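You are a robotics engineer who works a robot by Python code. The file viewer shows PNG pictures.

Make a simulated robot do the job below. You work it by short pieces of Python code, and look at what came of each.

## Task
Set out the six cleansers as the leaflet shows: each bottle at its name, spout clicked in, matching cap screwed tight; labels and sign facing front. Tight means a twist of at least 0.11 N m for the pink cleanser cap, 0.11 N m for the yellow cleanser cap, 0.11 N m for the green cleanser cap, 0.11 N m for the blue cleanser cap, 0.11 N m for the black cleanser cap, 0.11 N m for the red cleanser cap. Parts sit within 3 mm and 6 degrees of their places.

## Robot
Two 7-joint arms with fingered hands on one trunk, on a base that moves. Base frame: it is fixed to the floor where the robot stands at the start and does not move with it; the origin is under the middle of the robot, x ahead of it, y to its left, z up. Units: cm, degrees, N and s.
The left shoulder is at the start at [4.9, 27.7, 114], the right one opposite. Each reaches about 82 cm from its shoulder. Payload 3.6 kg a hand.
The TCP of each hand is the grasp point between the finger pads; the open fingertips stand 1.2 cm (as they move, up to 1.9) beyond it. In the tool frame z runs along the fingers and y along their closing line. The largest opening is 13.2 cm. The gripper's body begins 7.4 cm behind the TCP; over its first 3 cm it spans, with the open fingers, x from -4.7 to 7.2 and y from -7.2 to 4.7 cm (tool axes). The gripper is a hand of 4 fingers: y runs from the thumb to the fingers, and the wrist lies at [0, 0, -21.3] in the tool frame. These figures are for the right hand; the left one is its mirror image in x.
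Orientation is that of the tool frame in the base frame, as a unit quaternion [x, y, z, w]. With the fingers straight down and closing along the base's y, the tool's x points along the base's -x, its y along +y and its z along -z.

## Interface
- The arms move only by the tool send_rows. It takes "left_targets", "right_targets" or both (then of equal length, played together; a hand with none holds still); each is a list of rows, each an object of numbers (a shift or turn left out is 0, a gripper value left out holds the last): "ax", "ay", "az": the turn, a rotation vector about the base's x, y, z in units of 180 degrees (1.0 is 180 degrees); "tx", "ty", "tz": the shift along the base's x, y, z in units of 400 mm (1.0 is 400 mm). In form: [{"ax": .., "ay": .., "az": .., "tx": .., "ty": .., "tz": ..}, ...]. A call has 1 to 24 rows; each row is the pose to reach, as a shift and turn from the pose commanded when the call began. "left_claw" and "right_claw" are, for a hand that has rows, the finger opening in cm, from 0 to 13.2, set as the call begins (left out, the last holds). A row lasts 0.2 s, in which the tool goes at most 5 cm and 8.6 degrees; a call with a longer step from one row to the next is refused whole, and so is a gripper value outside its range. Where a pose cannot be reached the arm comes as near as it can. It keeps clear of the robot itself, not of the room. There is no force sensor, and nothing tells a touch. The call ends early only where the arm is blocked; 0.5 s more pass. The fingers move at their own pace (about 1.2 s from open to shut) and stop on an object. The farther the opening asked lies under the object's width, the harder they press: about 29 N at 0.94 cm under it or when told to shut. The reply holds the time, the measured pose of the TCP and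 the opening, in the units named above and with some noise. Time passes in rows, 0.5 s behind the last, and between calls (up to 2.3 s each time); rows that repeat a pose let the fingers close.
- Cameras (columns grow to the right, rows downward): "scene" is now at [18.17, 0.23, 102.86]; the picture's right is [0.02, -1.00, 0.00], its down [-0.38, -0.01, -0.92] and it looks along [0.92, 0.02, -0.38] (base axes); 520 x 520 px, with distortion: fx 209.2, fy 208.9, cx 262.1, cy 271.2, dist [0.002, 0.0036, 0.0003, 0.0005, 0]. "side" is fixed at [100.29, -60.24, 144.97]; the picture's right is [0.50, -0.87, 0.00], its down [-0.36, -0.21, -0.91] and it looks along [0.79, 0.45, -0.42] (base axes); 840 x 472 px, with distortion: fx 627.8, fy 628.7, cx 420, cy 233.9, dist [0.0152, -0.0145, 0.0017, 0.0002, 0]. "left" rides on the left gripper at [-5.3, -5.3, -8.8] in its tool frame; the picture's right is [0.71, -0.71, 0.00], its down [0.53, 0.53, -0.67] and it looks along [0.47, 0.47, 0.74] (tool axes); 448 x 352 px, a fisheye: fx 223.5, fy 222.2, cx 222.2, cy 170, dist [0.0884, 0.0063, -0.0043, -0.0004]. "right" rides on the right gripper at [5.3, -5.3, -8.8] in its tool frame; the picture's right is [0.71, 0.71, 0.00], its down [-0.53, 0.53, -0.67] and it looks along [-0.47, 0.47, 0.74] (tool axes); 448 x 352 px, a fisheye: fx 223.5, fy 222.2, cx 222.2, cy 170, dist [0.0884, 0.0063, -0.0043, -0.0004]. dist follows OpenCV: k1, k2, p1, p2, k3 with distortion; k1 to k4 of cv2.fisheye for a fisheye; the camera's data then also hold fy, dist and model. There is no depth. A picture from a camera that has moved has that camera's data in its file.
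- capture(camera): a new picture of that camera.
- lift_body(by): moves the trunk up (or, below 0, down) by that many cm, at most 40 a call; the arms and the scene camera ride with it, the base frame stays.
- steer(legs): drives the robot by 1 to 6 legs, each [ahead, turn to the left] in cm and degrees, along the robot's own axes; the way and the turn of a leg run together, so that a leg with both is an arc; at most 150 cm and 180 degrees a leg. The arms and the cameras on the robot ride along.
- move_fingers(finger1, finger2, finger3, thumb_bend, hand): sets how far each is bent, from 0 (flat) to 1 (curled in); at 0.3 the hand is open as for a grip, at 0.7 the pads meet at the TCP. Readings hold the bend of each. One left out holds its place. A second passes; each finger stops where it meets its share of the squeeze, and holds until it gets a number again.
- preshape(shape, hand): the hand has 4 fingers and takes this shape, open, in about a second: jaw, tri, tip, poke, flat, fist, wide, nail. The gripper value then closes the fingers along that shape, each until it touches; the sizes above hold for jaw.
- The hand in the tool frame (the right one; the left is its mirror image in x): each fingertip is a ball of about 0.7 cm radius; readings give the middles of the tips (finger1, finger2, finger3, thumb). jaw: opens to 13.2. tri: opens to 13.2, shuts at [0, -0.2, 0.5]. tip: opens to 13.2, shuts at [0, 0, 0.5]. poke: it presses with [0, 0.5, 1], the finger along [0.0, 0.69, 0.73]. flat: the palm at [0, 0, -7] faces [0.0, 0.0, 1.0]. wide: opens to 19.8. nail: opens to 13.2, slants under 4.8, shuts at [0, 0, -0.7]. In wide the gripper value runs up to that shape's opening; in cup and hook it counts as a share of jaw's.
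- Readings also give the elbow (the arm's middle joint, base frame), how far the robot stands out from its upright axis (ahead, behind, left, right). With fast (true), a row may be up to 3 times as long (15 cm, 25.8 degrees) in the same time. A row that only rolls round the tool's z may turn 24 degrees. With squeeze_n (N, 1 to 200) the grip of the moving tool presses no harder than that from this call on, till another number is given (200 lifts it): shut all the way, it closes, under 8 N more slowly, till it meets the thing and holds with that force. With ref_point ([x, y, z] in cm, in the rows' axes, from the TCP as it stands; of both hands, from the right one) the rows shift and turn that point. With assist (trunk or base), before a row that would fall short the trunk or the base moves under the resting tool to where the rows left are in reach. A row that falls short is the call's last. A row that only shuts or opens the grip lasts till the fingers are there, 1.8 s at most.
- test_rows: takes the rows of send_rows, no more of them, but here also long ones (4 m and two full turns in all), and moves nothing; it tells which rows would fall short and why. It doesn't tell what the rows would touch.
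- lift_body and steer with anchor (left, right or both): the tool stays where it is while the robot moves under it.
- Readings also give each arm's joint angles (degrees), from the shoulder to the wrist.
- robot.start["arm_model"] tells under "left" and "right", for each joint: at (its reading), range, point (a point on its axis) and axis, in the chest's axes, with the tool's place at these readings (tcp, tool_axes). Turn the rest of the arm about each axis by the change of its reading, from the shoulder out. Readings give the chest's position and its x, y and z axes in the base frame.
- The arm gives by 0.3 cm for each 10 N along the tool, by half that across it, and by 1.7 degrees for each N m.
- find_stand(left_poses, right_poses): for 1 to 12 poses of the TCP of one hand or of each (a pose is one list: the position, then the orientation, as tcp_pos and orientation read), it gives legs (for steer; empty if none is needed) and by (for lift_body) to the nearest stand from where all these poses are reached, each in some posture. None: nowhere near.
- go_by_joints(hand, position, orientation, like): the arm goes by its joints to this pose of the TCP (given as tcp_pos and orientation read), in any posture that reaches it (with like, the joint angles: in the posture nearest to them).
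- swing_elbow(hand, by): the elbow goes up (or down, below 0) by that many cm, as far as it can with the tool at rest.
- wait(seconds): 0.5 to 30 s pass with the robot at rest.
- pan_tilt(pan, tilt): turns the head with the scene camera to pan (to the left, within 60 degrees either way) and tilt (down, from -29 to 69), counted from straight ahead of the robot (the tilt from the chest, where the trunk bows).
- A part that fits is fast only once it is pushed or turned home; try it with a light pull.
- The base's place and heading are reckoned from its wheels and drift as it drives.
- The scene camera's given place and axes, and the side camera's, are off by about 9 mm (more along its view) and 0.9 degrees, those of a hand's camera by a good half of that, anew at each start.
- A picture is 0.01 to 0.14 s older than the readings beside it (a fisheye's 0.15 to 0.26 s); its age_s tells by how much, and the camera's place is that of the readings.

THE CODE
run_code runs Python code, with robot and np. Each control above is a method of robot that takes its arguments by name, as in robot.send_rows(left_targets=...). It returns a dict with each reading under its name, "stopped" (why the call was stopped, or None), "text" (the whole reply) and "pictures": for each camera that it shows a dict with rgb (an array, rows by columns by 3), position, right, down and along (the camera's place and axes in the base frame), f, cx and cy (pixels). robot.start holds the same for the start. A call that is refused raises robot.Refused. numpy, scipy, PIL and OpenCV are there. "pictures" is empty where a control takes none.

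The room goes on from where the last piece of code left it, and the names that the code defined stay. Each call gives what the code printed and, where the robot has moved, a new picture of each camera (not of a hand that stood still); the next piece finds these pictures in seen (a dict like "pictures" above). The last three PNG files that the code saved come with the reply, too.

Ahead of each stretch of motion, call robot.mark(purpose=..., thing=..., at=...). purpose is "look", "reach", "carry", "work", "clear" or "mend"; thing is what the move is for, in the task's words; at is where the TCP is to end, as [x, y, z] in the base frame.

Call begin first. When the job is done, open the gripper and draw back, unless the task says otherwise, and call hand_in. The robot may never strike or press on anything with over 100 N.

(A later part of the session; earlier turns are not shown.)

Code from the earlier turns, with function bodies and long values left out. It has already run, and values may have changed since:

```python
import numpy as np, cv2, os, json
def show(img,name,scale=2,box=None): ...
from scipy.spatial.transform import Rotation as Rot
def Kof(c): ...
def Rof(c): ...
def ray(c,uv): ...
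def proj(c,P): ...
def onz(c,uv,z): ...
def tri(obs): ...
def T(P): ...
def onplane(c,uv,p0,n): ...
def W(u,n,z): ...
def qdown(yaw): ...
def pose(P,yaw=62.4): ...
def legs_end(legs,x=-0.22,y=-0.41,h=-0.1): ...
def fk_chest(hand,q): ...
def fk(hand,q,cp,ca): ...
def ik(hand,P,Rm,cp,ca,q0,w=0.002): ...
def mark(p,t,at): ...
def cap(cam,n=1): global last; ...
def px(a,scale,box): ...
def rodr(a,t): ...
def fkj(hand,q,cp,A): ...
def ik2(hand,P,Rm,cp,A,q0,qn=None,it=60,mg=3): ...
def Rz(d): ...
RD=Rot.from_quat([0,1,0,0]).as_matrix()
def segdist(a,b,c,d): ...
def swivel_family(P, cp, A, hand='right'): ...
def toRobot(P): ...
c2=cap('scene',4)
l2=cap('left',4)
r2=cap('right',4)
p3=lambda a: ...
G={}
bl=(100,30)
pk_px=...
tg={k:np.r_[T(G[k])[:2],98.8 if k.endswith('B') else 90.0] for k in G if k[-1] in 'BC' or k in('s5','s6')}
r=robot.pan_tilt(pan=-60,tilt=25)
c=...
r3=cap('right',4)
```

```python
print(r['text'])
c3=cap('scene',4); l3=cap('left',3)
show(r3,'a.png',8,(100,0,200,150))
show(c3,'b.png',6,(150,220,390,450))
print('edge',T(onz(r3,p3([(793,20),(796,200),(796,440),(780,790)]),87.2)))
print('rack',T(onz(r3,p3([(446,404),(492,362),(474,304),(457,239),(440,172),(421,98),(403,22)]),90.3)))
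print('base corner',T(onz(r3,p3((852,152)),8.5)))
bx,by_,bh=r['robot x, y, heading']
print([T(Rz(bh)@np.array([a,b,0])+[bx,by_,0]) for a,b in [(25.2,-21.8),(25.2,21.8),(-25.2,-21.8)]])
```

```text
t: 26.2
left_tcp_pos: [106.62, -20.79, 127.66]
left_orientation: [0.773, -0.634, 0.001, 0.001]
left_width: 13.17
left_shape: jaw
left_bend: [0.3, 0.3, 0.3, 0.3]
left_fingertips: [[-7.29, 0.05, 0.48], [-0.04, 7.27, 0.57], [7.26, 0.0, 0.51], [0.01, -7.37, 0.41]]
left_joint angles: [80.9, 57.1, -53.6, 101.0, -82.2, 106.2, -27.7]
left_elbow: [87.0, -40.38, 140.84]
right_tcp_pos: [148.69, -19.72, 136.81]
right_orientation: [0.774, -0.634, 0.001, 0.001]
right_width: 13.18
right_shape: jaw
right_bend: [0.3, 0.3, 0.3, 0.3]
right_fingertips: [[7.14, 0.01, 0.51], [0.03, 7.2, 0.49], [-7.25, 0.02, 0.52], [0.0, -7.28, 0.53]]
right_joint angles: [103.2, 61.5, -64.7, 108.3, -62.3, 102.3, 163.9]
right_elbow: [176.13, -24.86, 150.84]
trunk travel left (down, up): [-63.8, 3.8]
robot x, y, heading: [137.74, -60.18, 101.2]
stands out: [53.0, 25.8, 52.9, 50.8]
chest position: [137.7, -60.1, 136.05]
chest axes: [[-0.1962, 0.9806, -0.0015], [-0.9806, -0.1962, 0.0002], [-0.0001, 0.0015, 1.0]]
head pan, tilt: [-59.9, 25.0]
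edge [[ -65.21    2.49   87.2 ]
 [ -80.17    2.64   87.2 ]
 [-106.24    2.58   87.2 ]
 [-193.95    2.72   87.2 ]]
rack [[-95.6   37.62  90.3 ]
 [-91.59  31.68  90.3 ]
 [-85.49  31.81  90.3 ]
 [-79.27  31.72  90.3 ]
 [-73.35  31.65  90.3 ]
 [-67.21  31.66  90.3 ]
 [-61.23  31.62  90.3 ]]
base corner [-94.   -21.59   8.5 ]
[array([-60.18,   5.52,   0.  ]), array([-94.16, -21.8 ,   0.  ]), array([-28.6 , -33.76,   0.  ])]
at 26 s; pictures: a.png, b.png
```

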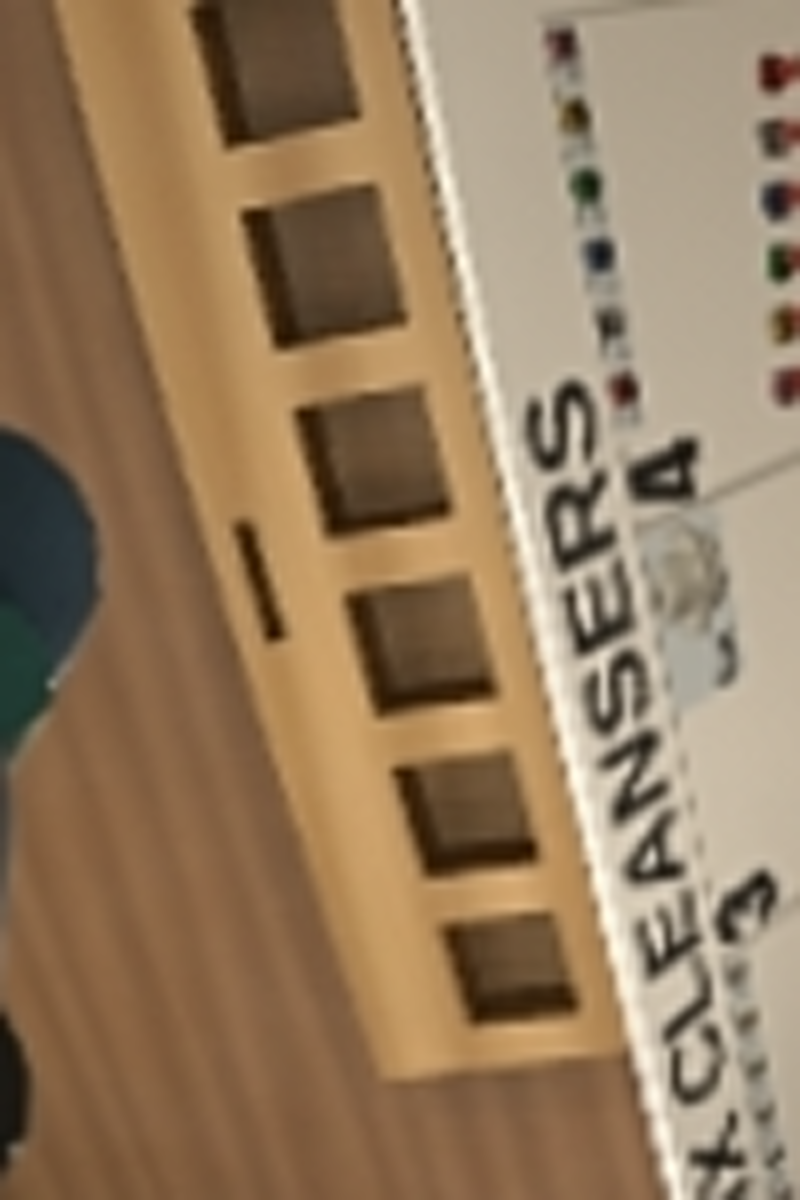

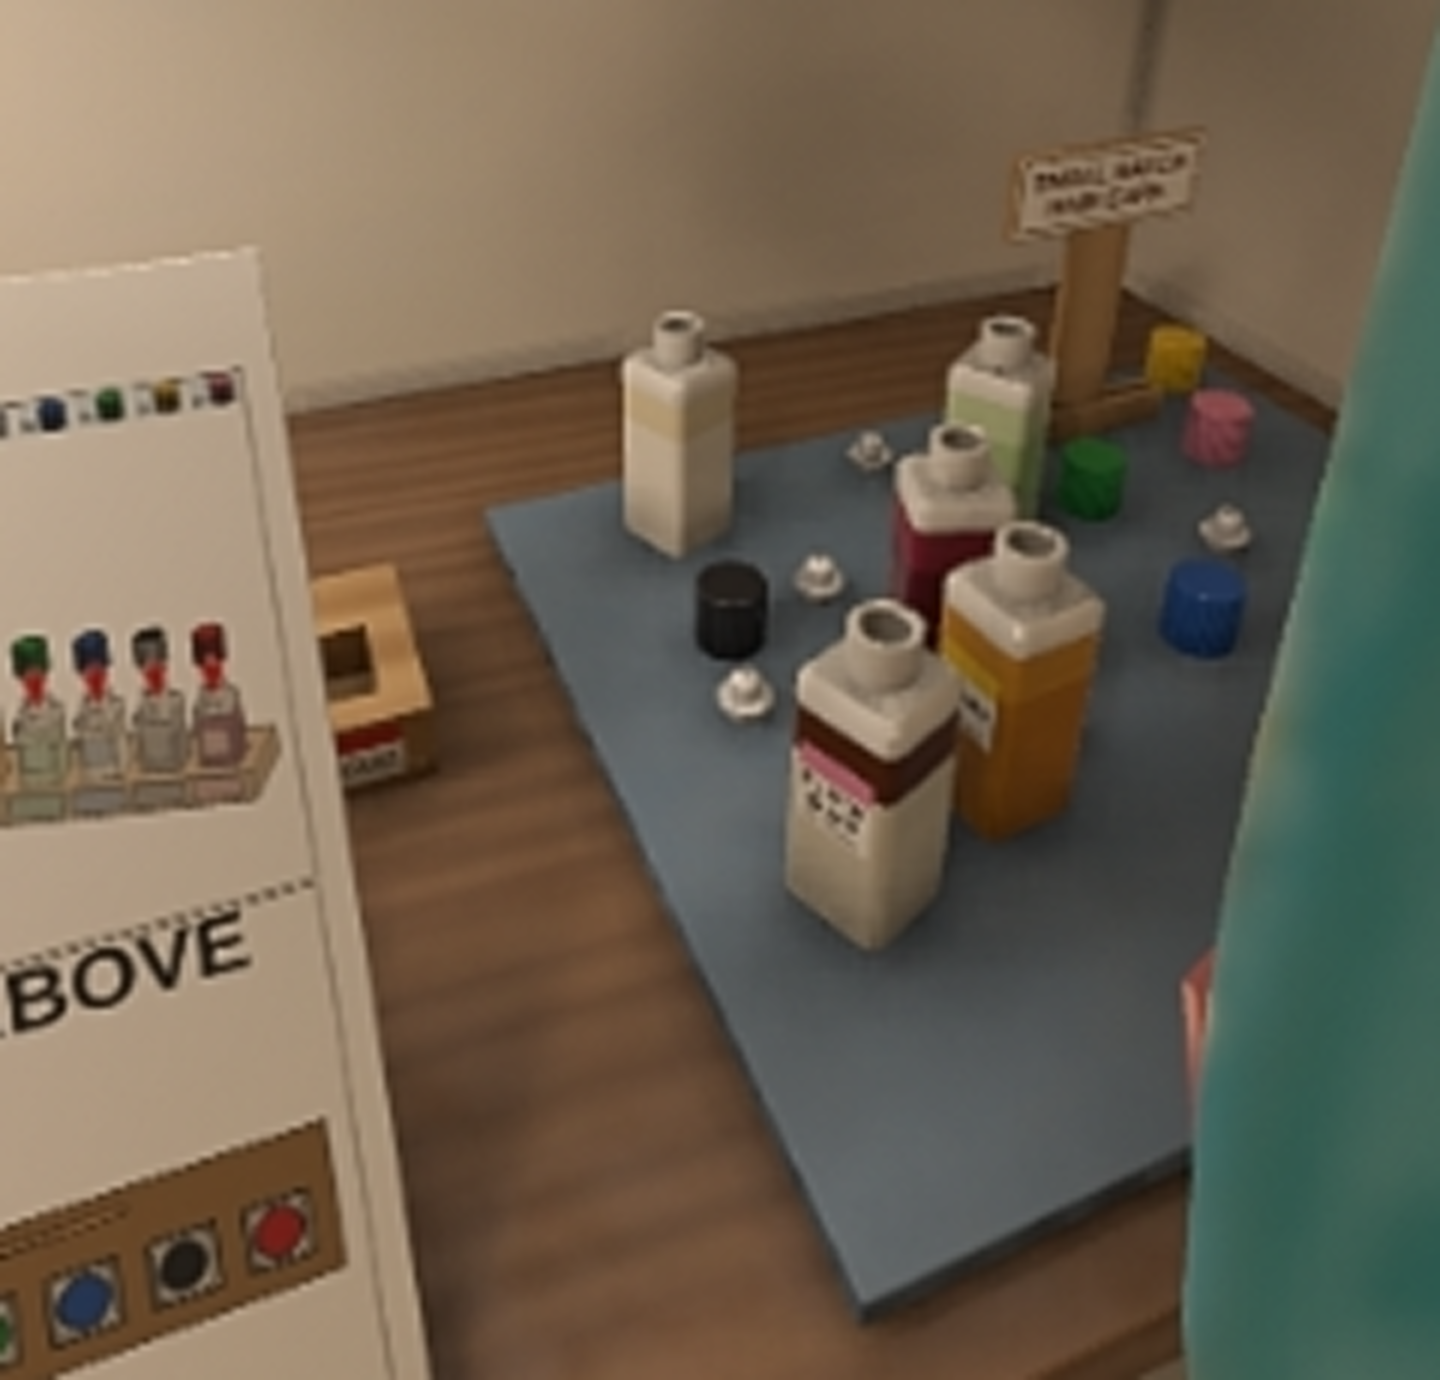

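```python
ST={}
def upd(r):
    global ST
    ST=r; return r
upd(r)
def curpose(h='right',r=None):
    r=r or ST; return np.array(r[h+'_tcp_pos'],float),Rot.from_quat(r[h+'_orientation']).as_matrix()
# hand yaw psi: direction (table frame, deg) in which the right hand camera LOOKS horizontally
def Rpsi(psi): return Rz(psi-27.6-45)@RD
def psi_of(R): 
    v=R@np.array([-1,1,0.]); return np.degrees(np.arctan2(v[1],v[0]))+27.6
def mkrow(P,R,P0,R0,hint=None):
    rv=Rot.from_matrix(R@R0.T).as_rotvec()
    if hint is not None and np.linalg.norm(rv)>1e-6:
        a=np.linalg.norm(rv); c=[rv*(1+k*2*np.pi/a) for k in(-1,0,1)]; rv=min(c,key=lambda v:np.linalg.norm(v-hint))
    d=(P-P0)/40; a=rv/np.pi
    return dict(tx=float(d[0]),ty=float(d[1]),tz=float(d[2]),ax=float(a[0]),ay=float(a[1]),az=float(a[2])),rv
P0,R0_=curpose(); print(T(P0),psi_of(R0_))
cur_c=T(ST['chest position']); cur_phi=ST['robot x, y, heading'][2]+27.6
def emu(p,psi,stand):
    phi,uc,nc,zc=stand; q=Rz(cur_phi-phi)@(np.array(p,float)-[uc,nc,zc])+cur_c
    return W(*q),Rpsi(psi+cur_phi-phi)
def testpath(way,stand):
    rows=[];h=np.zeros(3)
    for p,psi in way:
        P,R=emu(p,psi,stand); row,h=mkrow(P,R,P0,R0_,h); rows.append(row)
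    t=robot.test_rows(right_targets=rows); return t['text'].split('\n')[0]
tg={k:v+[0,0.5,0] for k,v in tg.items()}
for stand in [(131,-65.6,-29,128),(143,-59.4,-28.7,132)]:
    print('==',stand)
    for k in ('pinkB','blkB','yelC','pinkC','redC','s5','s6','sign','r1'):
        p=tg[k]; sh=np.array(stand[1:])+Rz(stand[0])@[4.9,-27.7,0]; d=np.degrees(np.arctan2(*(p-sh)[1::-1]))
        way=[((-62,28,122),120),((p[0],p[1],108),d-20),(p,d-20),((p[0],p[1],108),d-20),((-76,31,108),100)]
        print(k,testpath(way,stand))
```

```text
[-70.42  13.15 136.81] 173.95683068876318
== (131, -65.6, -29, 128)
pinkB right hand would fall short: row 2, 3, 4, 5 (row 2: joint 3, 7 at its end (1 is at the shoulder); short by 24.7 cm and 58.0 degrees; another posture of the arm reaches the last pose; with assist the robot looks for a place from which the rows are in reach)
blkB right hand would fall short: row 2, 3, 4, 5 (row 2: joint 3, 7 at its end (1 is at the shoulder); short by 46.2 cm and 99.0 degrees; another posture of the arm reaches the last pose; with assist the robot looks for a place from which the rows are in reach)
yelC right hand would fall short: row 2, 3, 4, 5 (row 2: joint 3, 7 at its end (1 is at the shoulder); short by 56.0 cm and 85.0 degrees; another posture of the arm reaches the last pose; with assist the robot looks for a place from which the rows are in reach)
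pinkC right hand would fall short: row 2, 3, 4, 5 (row 2: joint 3, 7 at its end (1 is at the shoulder); short by 52.1 cm and 88.0 degrees; another posture of the arm reaches the last pose; with assist the robot looks for a place from which the rows are in reach)
redC right hand would fall short: row 2, 3, 4, 5 (row 2: joint 3, 7 at its end (1 is at the shoulder); short by 59.5 cm and 116.0 degrees; another posture of the arm reaches the last pose; with assist the robot looks for a place from which the rows are in reach)
s5 right hand would fall short: row 2, 3, 4, 5 (row 2: joint 3, 7 at its end (1 is at the shoulder); short by 56.8 cm and 103.0 degrees; another posture of the arm reaches the last pose; with assist the robot looks for a place from which the rows are in reach)
s6 right hand would fall short: row 2, 3, 4, 5 (row 2: joint 3, 7 at its end (1 is at the shoulder); short by 45.6 cm and 108.0 degrees; another posture of the arm reaches the last pose; with assist the robot looks for a place from which the rows are in reach)
sign right hand would fall short: row 2, 3, 4, 5 (row 2: joint 3, 7 at its end (1 is at the shoulder); short by 49.0 cm and 81.0 degrees; another posture of the arm reaches the last pose; with assist the robot looks for a place from which the rows are in reach)
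r1 right hand would fall short: row 5 (row 5: joint 3, 7 at its end (1 is at the shoulder); short by 6.8 cm and 9.0 degrees; another posture of the arm reaches the last pose; with assist the robot looks for a place from which the rows are in reach)
== (143, -59.4, -28.7, 132)
pinkB right hand would fall short: row 1, 2, 3, 4, 5 (row 1: joint 3, 7 at its end (1 is at the shoulder); short by 7.9 cm and 20.0 degrees; another posture of the arm reaches the last pose; with assist the robot looks for a place from which the rows are in reach)
blkB right hand would fall short: row 1, 2, 3, 4, 5 (row 1: joint 3, 7 at its end (1 is at the shoulder); short by 7.9 cm and 20.0 degrees; another posture of the arm reaches the last pose; with assist the robot looks for a place from which the rows are in reach)
yelC right hand would fall short: row 1, 2, 3, 4, 5 (row 1: joint 3, 7 at its end (1 is at the shoulder); short by 7.9 cm and 20.0 degrees; another posture of the arm reaches the last pose; with assist the robot looks for a place from which the rows are in reach)
pinkC right hand would fall short: row 1, 2, 3, 4, 5 (row 1: joint 3, 7 at its end (1 is at the shoulder); short by 7.9 cm and 20.0 degrees; another posture of the arm reaches the last pose; with assist the robot looks for a place from which the rows are in reach)
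redC right hand would fall short: row 1, 2, 3, 4, 5 (row 1: joint 3, 7 at its end (1 is at the shoulder); short by 7.9 cm and 20.0 degrees; another posture of the arm reaches the last pose; with assist the robot looks for a place from which the rows are in reach)
s5 right hand would fall short: row 1, 2, 3, 4, 5 (row 1: joint 3, 7 at its end (1 is at the shoulder); short by 7.9 cm and 20.0 degrees; another posture of the arm reaches the last pose; with assist the robot looks for a place from which the rows are in reach)
s6 right hand would fall short: row 1, 2, 3, 4, 5 (row 1: joint 3, 7 at its end (1 is at the shoulder); short by 7.9 cm and 20.0 degrees; another posture of the arm reaches the last pose; with assist the robot looks for a place from which the rows are in reach)
sign right hand would fall short: row 1, 2, 3, 4, 5 (row 1: joint 3, 7 at its end (1 is at the shoulder); short by 7.9 cm and 20.0 degrees; another posture of the arm reaches the last pose; with assist the robot looks for a place from which the rows are in reach)
r1 right hand would fall short: row 1, 2, 5 (row 1: joint 3, 7 at its end (1 is at the shoulder); short by 7.9 cm and 20.0 degrees; another posture of the arm reaches the last pose; with assist the robot looks for a place from which the rows are in reach)
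at 26 s; pictures: scene, side
```

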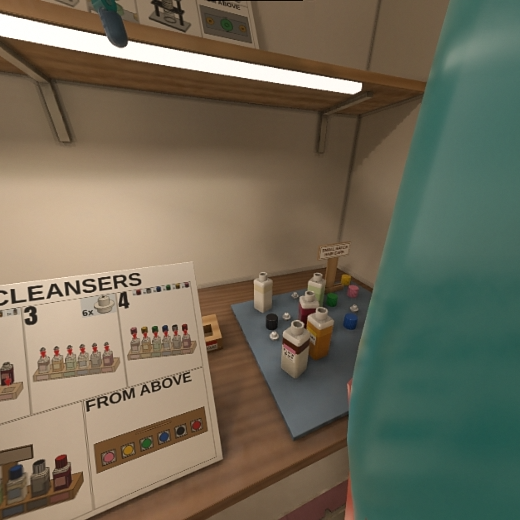

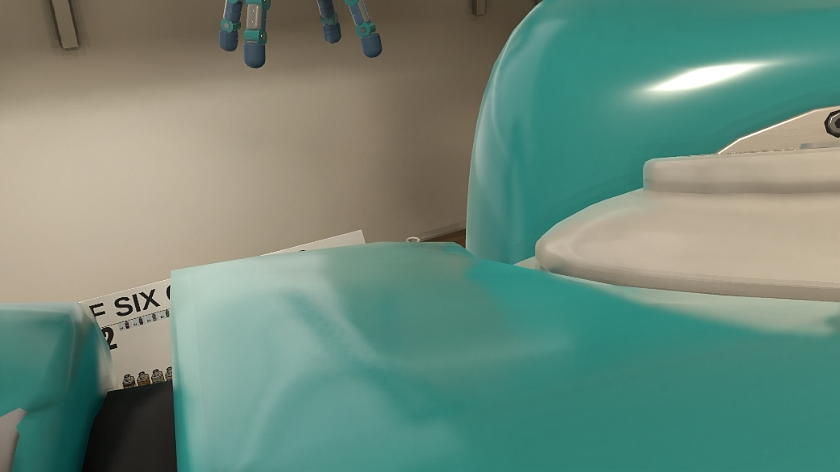

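```python
for stand in [(131,-65.6,-29,128),(131,-65.6,-29,134),(143,-59.4,-28.7,132)]:
    print('==',stand)
    for k in ('pinkB','blkB','yelC','pinkC','redC','s5','s6','sign','r1'):
        p=tg[k]
        way=[((-62,28,122),240),((p[0],p[1],108),240),(p,240),((p[0],p[1],108),240),((-76,31,108),270)]
        print(k,testpath(way,stand)[:170])
```

```text
== (131, -65.6, -29, 128)
pinkB every row is in reach
blkB right hand would fall short: row 2 (row 2: joint 2 at its end (1 is at the shoulder); short by 12.2 cm and 0.0 degrees; another posture of the arm reaches the last pose; 
yelC right hand would fall short: row 2, 3, 4, 5 (row 2: the arm is stretched; short by 6.0 cm and 0.0 degrees; another posture of the arm reaches the last pose; with assist t
pinkC every row is in reach
redC right hand would fall short: row 2, 3, 4, 5 (row 2: joint 2 at its end (1 is at the shoulder); short by 29.5 cm and 0.0 degrees; another posture of the arm reaches the la
s5 every row is in reach
s6 right hand would fall short: row 2, 3, 4, 5 (row 2: joint 2, 4 at its end (1 is at the shoulder); short by 17.4 cm and 0.0 degrees; another posture of the arm reaches the
sign every row is in reach
r1 every row is in reach
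== (131, -65.6, -29, 134)
pinkB every row is in reach
blkB every row is in reach
yelC right hand would fall short: row 2, 3, 4, 5 (row 2: the arm is stretched; short by 6.0 cm and 0.0 degrees; another posture of the arm reaches the last pose; with assist t
pinkC right hand would fall short: row 3 (row 3: the arm is stretched; short by 1.1 cm and 0.0 degrees; another posture of the arm reaches the last pose; with assist the robot 
redC right hand would fall short: row 2, 5 (row 2: joint 2 at its end (1 is at the shoulder); short by 25.0 cm and 0.0 degrees; another posture of the arm reaches the last pos
s5 every row is in reach
s6 right hand would fall short: row 2, 3, 5 (row 2: joint 2, 4 at its end (1 is at the shoulder); short by 12.9 cm and 0.0 degrees; another posture of the arm reaches the la
sign every row is in reach
r1 right hand would fall short: row 3 (row 3: the arm is stretched; short by 1.8 cm and 0.0 degrees; another posture of the arm reaches the last pose; with assist the robot 
== (143, -59.4, -28.7, 132)
pinkB right hand would fall short: row 2, 3, 4, 5 (row 2: joint 2, 4 at its end (1 is at the shoulder); short by 5.3 cm and 0.0 degrees; another posture of the arm reaches the 
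blkB right hand would fall short: row 2, 3, 4, 5 (row 2: joint 2 at its end (1 is at the shoulder); short by 22.2 cm and 0.0 degrees; another posture of the arm reaches the la
yelC right hand would fall short: row 2, 3, 4 (row 2: the arm is stretched; short by 0.7 cm and 0.0 degrees; another posture of the arm reaches the last pose; with assist the 
pinkC every row is in reach
redC right hand would fall short: row 2, 3, 4, 5 (row 2: joint 2 at its end (1 is at the shoulder); short by 37.3 cm and 0.0 degrees; another posture of the arm reaches the la
s5 right hand would fall short: row 2, 3, 5 (row 2: joint 2 at its end (1 is at the shoulder); short by 31.6 cm and 0.0 degrees; another posture of the arm reaches the last 
s6 right hand would fall short: row 2, 3, 4, 5 (row 2: joint 2, 4 at its end (1 is at the shoulder); short by 26.6 cm and 0.0 degrees; another posture of the arm reaches the
sign every row is in reach
r1 every row is in reach
at 26 s; pictures: scene, side
```

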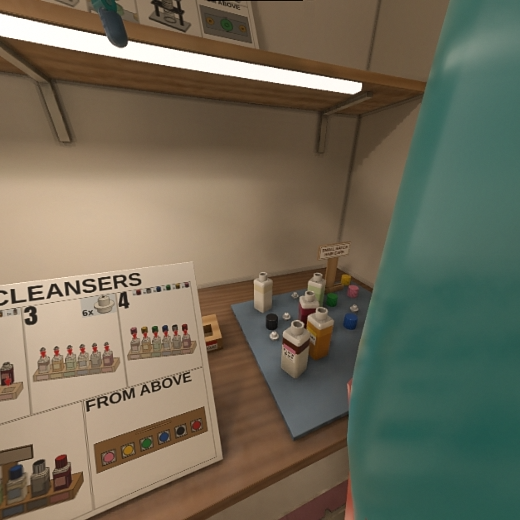

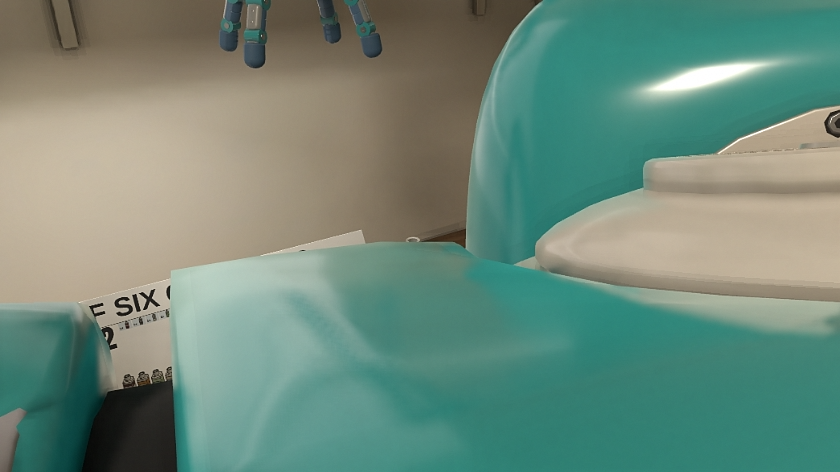

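```python
def short(t):
    import re
    if t.startswith('every'): return 'ok'
    m=re.search(r'short: (row [\d, ]+)\((row \d+: [^;]*); short by ([\d.]+)',t); return m.group(1)+m.group(2)[7:25]+' '+m.group(3) if m else t[:150]
for stand in [(131,-65.6,-29,130),(126,-68,-29,130),(126,-68,-29,126)]:
    print('==',stand)
    for k in ('pinkB','yelB','blkB','pinkC','redC','s5','s6','sign','r1'):
        p=tg[k]
        if k in('redC','s5','s6'): way=[((-58,31,108),240),((-35,30,97),240),((p[0],p[1],96),240),(p,240),((p[0],p[1],95),240),((-35,30,97),240),((-60,31,106),270)]
        elif k=='blkB': way=[((-58,31,108),240),((-35,30,105),240),((p[0],p[1],104),240),(p,240),((p[0],p[1],102),240),((-35,30,103),240),((-55,31,105),270)]
        else: way=[((-58,31,110),240),((p[0],p[1],p[2]+6),240),(p,240),((p[0],p[1],p[2]+5),240),((-76,31,108),270)]
        print('  ',k,short(testpath(way,stand)))
```

```text
== (131, -65.6, -29, 130)
   pinkB ok
   yelB ok
   blkB ok
   pinkC ok
   redC ok
   s5 ok
   s6 ok
   sign ok
   r1 ok
== (126, -68, -29, 130)
   pinkB ok
   yelB ok
   blkB ok
   pinkC row 3 the arm is stretch 2.8
   redC ok
   s5 ok
   s6 ok
   sign row 2, 3, 4 the arm is stretch 0.6
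   r1 row 3 the arm is stretch 0.9
== (126, -68, -29, 126)
   pinkB ok
   yelB ok
   blkB ok
   pinkC ok
   redC ok
   s5 ok
   s6 ok
   sign row 2, 3, 4 the arm is stretch 0.7
   r1 ok
at 26 s; pictures: scene, side
```

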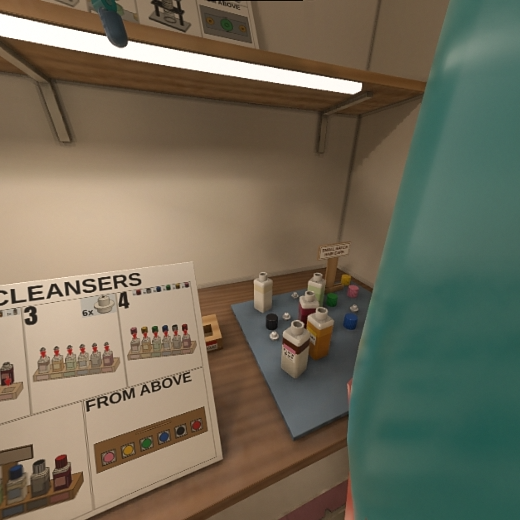

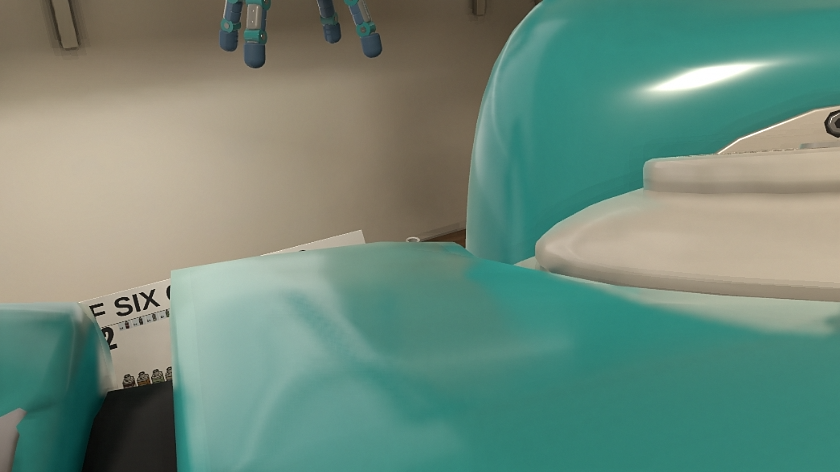

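```python
def rstate(r):
    x,y,h=r['robot x, y, heading']; c=T([x,y,0])[:2]; ph=h+27.6
    print('centre',c,'phi',round(ph,1),'corner',T(Rz(h)@np.array([25.2,-21.8,0])+[x,y,0])[:2],'pivot',c+3*np.array([np.cos(np.radians(ph)),np.sin(np.radians(ph))]),r['stopped'])
mark('mend','the stand at the table',W(-76,12,137))
r=upd(robot.steer(legs=[[-5,35]])); rstate(r)
```

```text
centre [-56.96 -28.  ] phi 164.1 corner [-75.22  -0.14] pivot [-59.84 -27.18] None
at 29 s; pictures: scene, right, left, side
```

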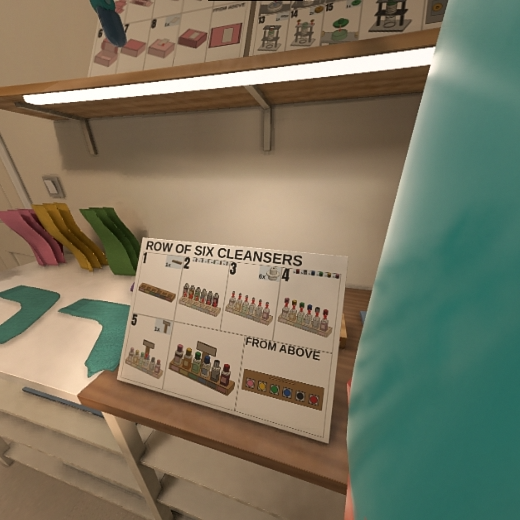

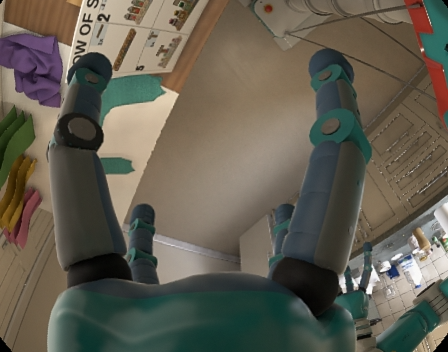

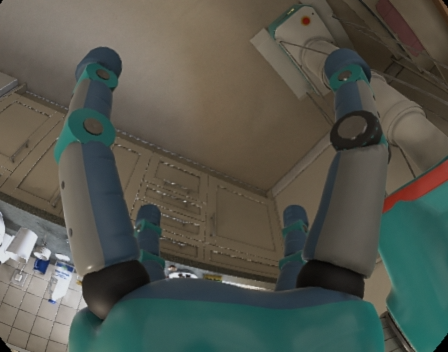

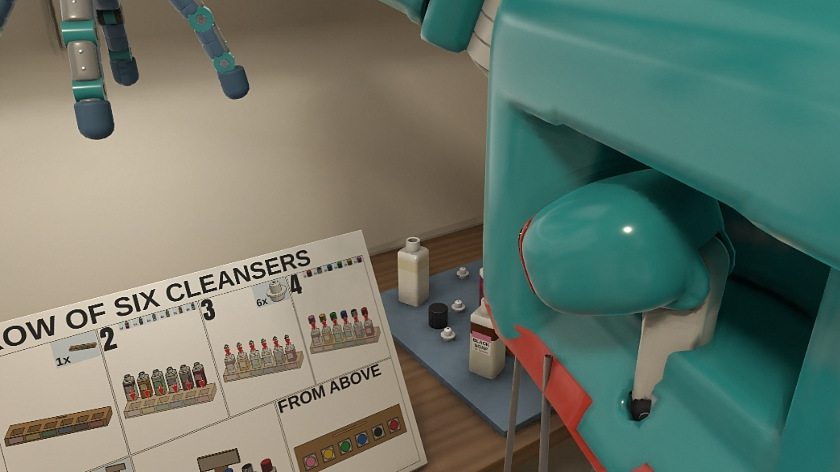

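```python
r=upd(robot.steer(legs=[[0,20],[5.0,0]])); rstate(r)
x,y,h=r['robot x, y, heading']; c=T([x,y,0])[:2]; ph=h+27.6
hv=lambda a:np.array([np.cos(np.radians(a)),np.sin(np.radians(a))])
dt=ph-131; piv=c+3.4*hv(ph)+0.036*dt*hv((ph+131)/2)
print('pred centre',piv-3.4*hv(131),'corner n',piv[1]+30.8)
if piv[1]+30.8<4.7 and abs((piv-3.4*hv(131))[0]+65.5)<1.2:
    r=upd(robot.steer(legs=[[0,-dt]])); rstate(r)
```

```text
centre [-62.12 -26.9 ] phi 183.3 corner [-88.53  -6.59] pivot [-65.11 -27.07] None
pred centre [-65.02 -28.93] corner n 4.436141396938982
centre [-63.32 -29.83] phi 145.6 corner [-71.8    2.39] pivot [-65.8  -28.14] stopped in leg 1: the robot was blocked (the scanner: something stands in the base's way); the commanded pose is now the measured one
at 38 s; pictures: scene, right, left, side
```

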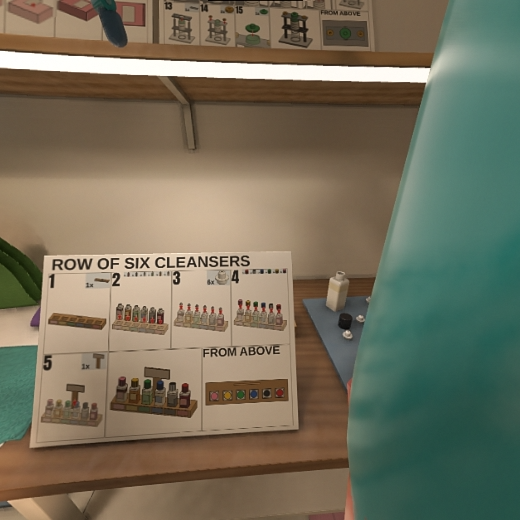

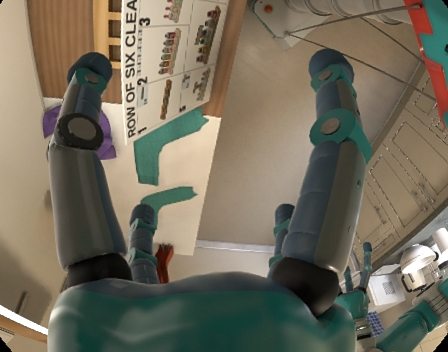

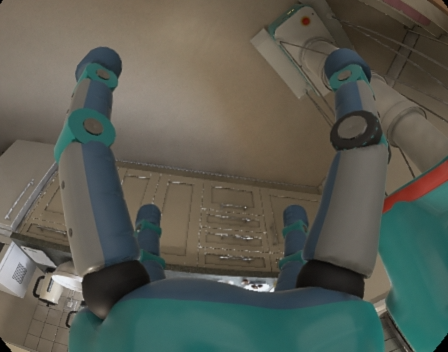

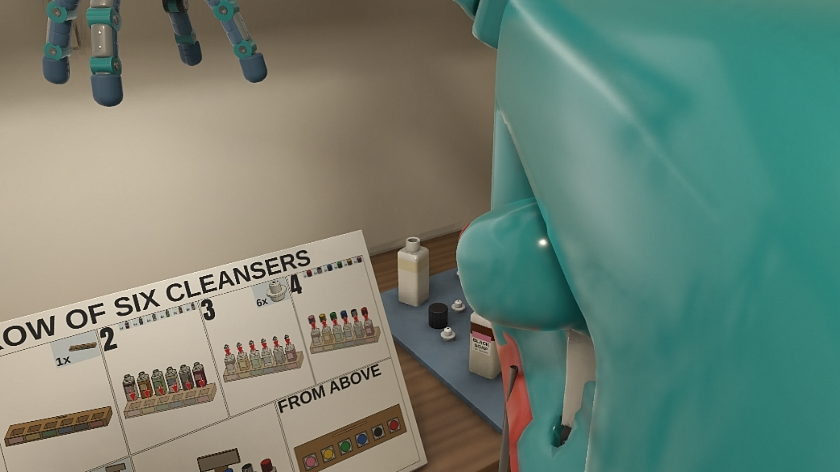

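```python
mark('look','the gap between the base and the table',ST['right_tcp_pos'])
r=upd(robot.pan_tilt(pan=-45,tilt=69))
c4=cap('scene',4); 
g=lambda im,gam=0.6:(255*(im/255.)**gam).astype(np.uint8)
show(g(c4['rgb']),'a.png',3)
x,y,h=r['robot x, y, heading']
print([proj(c4,Rz(h)@np.array([a,b,8.5])+[x,y,0])*3 for a,b in [(25.2,-21.8),(25.2,21.8)]])
print(T(c4['position']))
```

```text
[array([804.6 , 928.49]), array([ 613.79, 1121.14])]
[-71.11 -19.32 119.86]
at 39 s; pictures: scene, side, a.png
```

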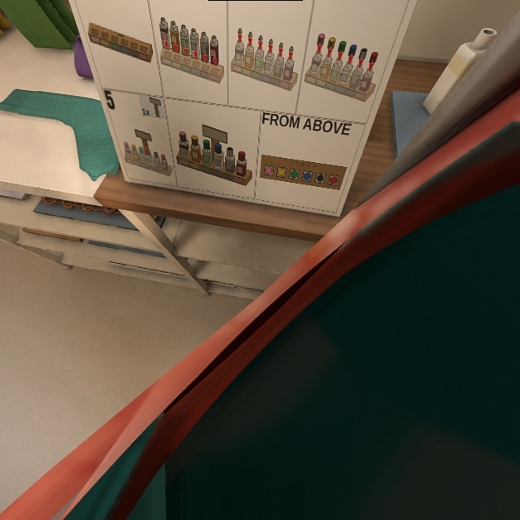

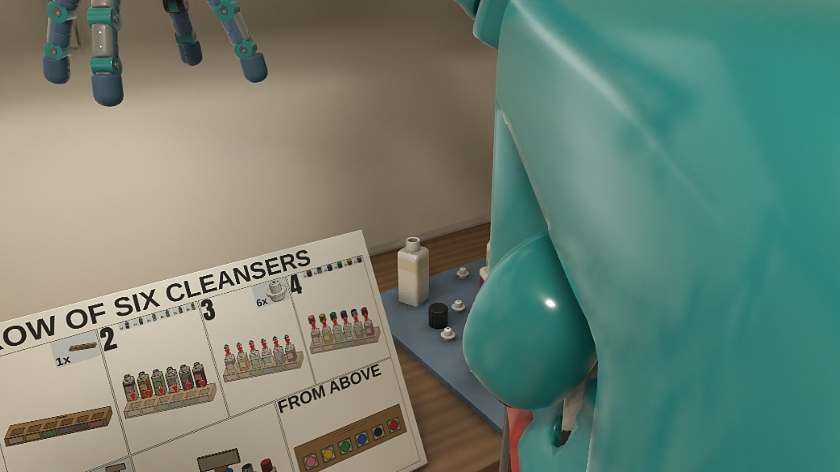

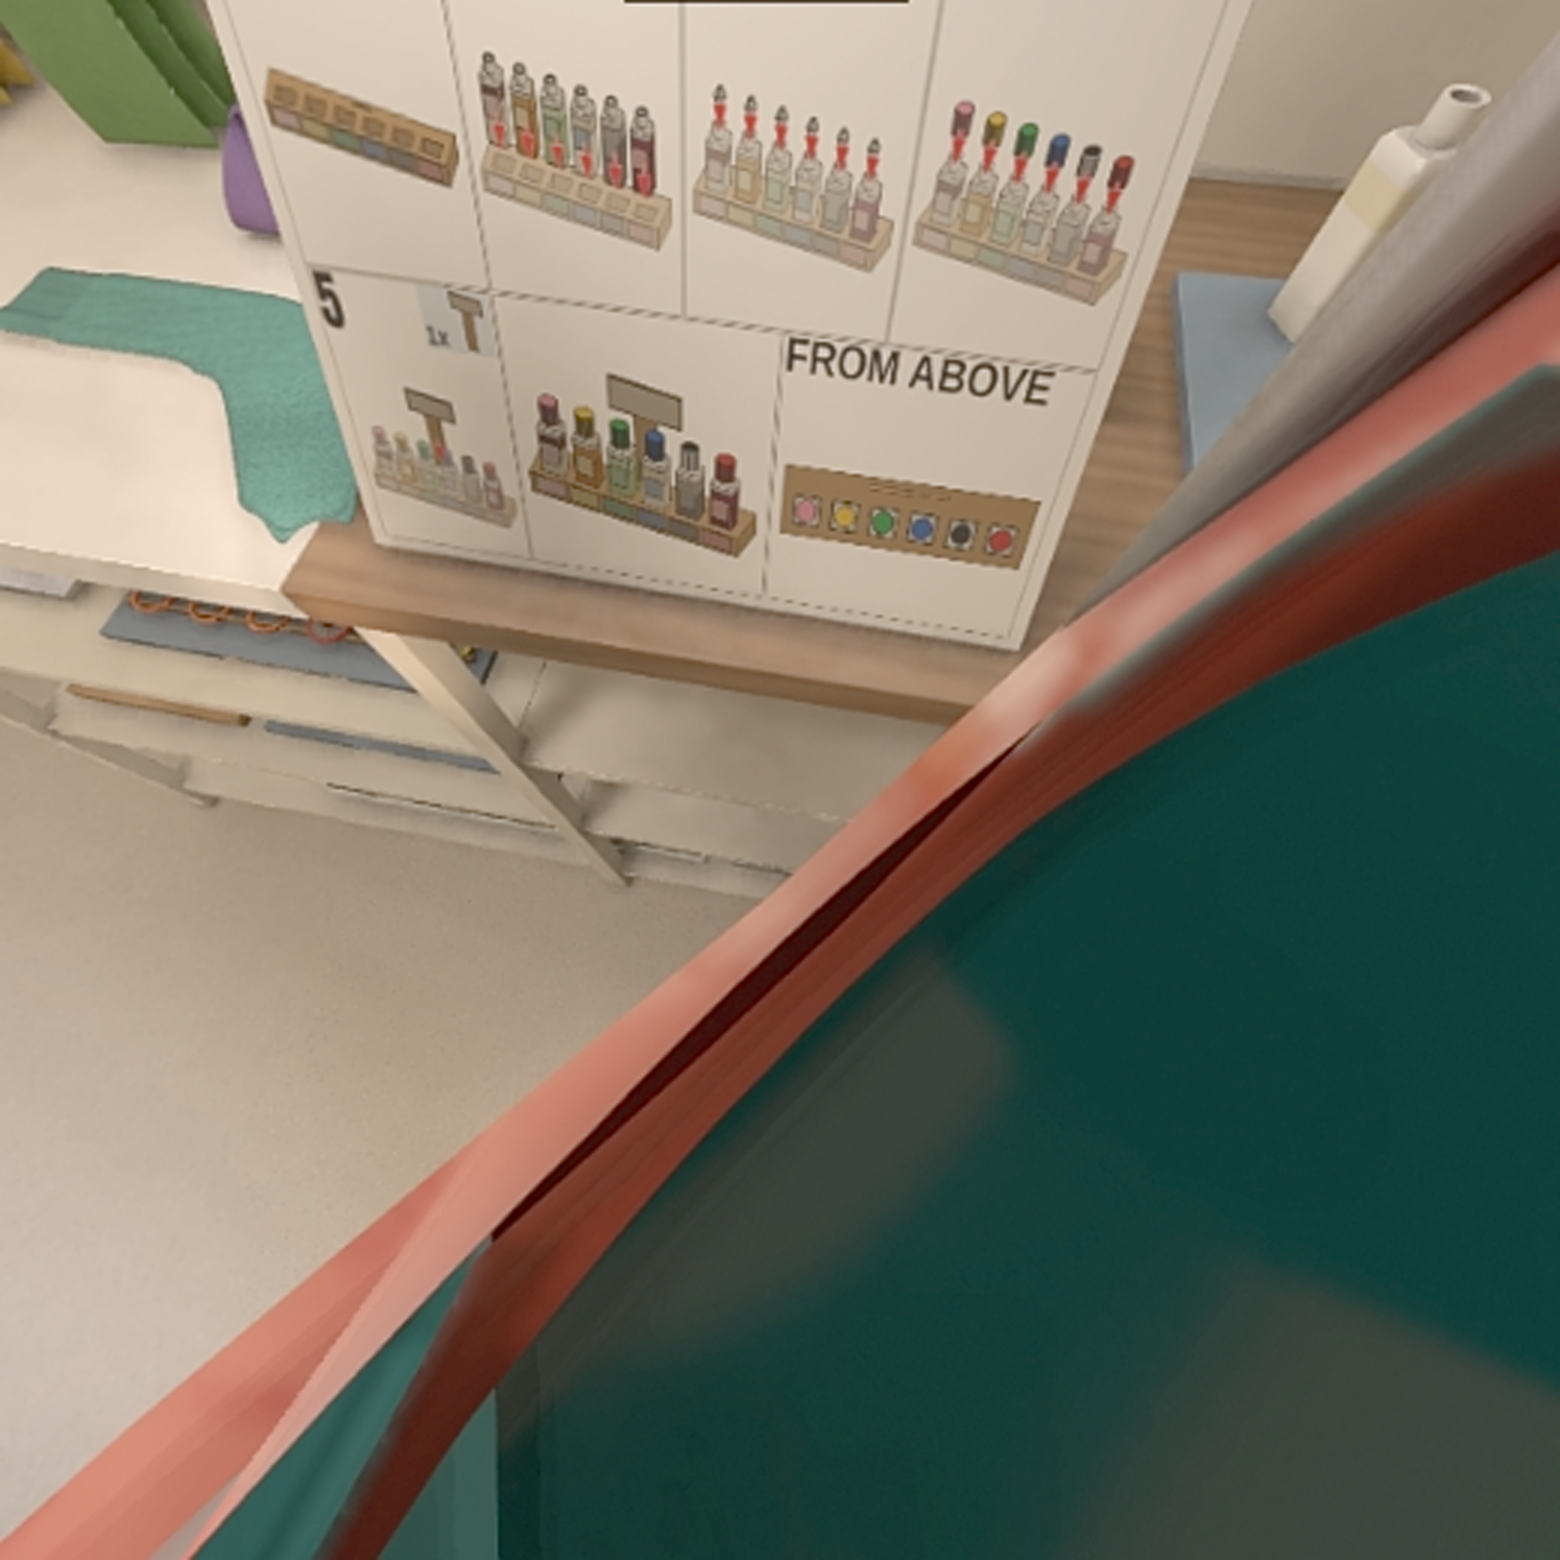

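```python
r4=cap('right',4); show(g(r4['rgb'],0.8),'a.png',5,(80,0,320,260))
print('leaflet',T(onz(c4,p3([(376,543),(1021,650)]),87.5)))
print('edge',T(onz(c4,p3([(283,590),(600,645),(980,705)]),87.2)))
print('leg',T(onz(c4,p3([(628,885)]),0)),'low',T(onz(c4,p3([(640,875),(760,900),(220,795)]),6)))
```

```text
leaflet [[-103.84    7.13   87.5 ]
 [ -61.25    6.44   87.5 ]]
edge [[-108.38    2.56   87.2 ]
 [ -87.01    2.24   87.2 ]
 [ -63.37    2.26   87.2 ]]
leg [[-107.64    6.27    0.  ]] low [[-104.12    7.27    6.  ]
 [ -81.03    6.71    6.  ]
 [-189.53    7.94    6.  ]]
at 39 s; pictures: a.png
```

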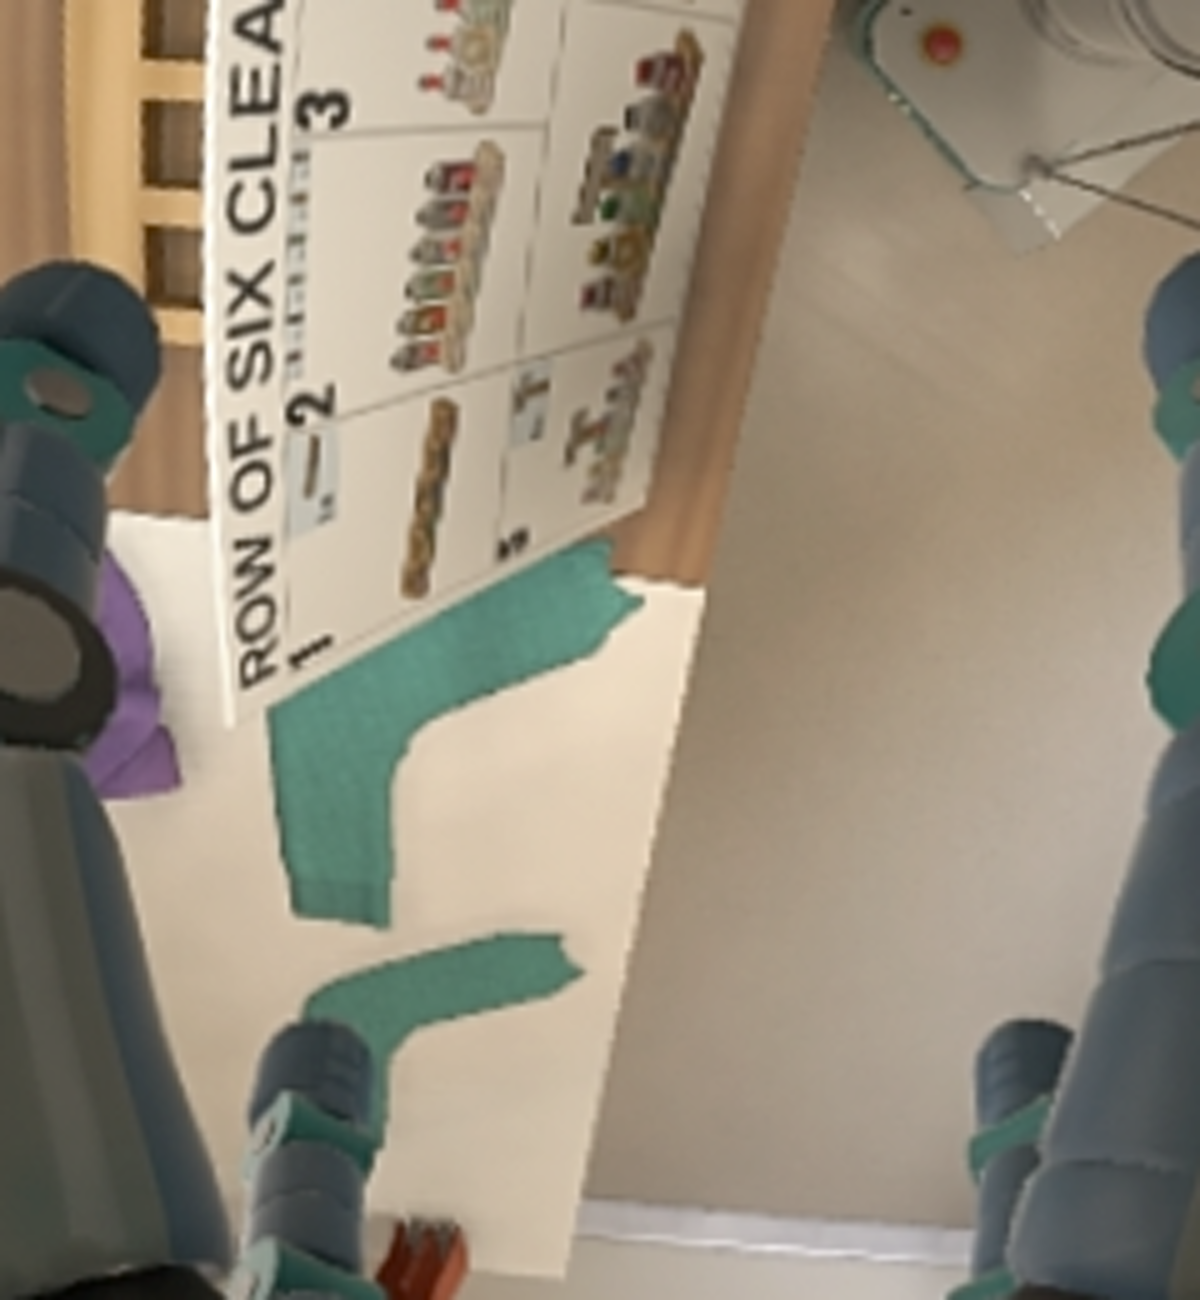

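```python
P0,R0_=curpose(); cur_c=T(ST['chest position']); cur_phi=ST['robot x, y, heading'][2]+27.6
print(T(P0),psi_of(R0_),cur_c,cur_phi)
for stand in [(145.6,-63.3,-29.8,130),(145.6,-63.3,-29.8,134),(138,-63.1,-30.6,129),(138,-63.1,-30.6,133)]:
    print('==',stand)
    for k in ('pinkB','yelB','blkB','pinkC','redC','s5','s6','sign','r1'):
        p=tg[k]
        if k in('redC','s5','s6'): way=[((-58,31,108),260),((-35,30,97),240),((p[0],p[1],96),240),(p,240),((p[0],p[1],95),240),((-35,30,97),240),((-60,31,106),270)]
        elif k=='blkB': way=[((-58,31,108),260),((-35,30,105),240),((p[0],p[1],104),240),(p,240),((p[0],p[1],102),240),((-35,30,103),240),((-55,31,105),270)]
        else: way=[((-58,31,110),260),((p[0],p[1],p[2]+5),240),(p,240),((p[0],p[1],p[2]+4),240),((-76,31,108),270)]
        print('  ',k,short(testpath(way,stand)))
```

```text
[-84.19   7.05 136.84] 190.49565177978766 [-63.68 -29.47 135.96] 145.6
== (145.6, -63.3, -29.8, 130)
   pinkB row 2, 4 joint 4 at its end 2.7
   yelB ok
   blkB ok
   pinkC ok
   redC ok
   s5 ok
   s6 row 7 joint 2, 5 at its  14.4
   sign ok
   r1 ok
== (145.6, -63.3, -29.8, 134)
   pinkB ok
   yelB ok
   blkB ok
   pinkC row 3 the arm is stretch 0.7
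   redC ok
   s5 ok
   s6 ok
   sign ok
   r1 ok
== (138, -63.1, -30.6, 129)
   pinkB ok
   yelB ok
   blkB ok
   pinkC ok
   redC ok
   s5 ok
   s6 ok
   sign ok
   r1 ok
== (138, -63.1, -30.6, 133)
   pinkB ok
   yelB ok
   blkB ok
   pinkC ok
   redC ok
   s5 ok
   s6 row 4, 5 joint 3, 5 at its  5.9
   sign ok
   r1 ok
at 39 s; pictures: scene, side
```

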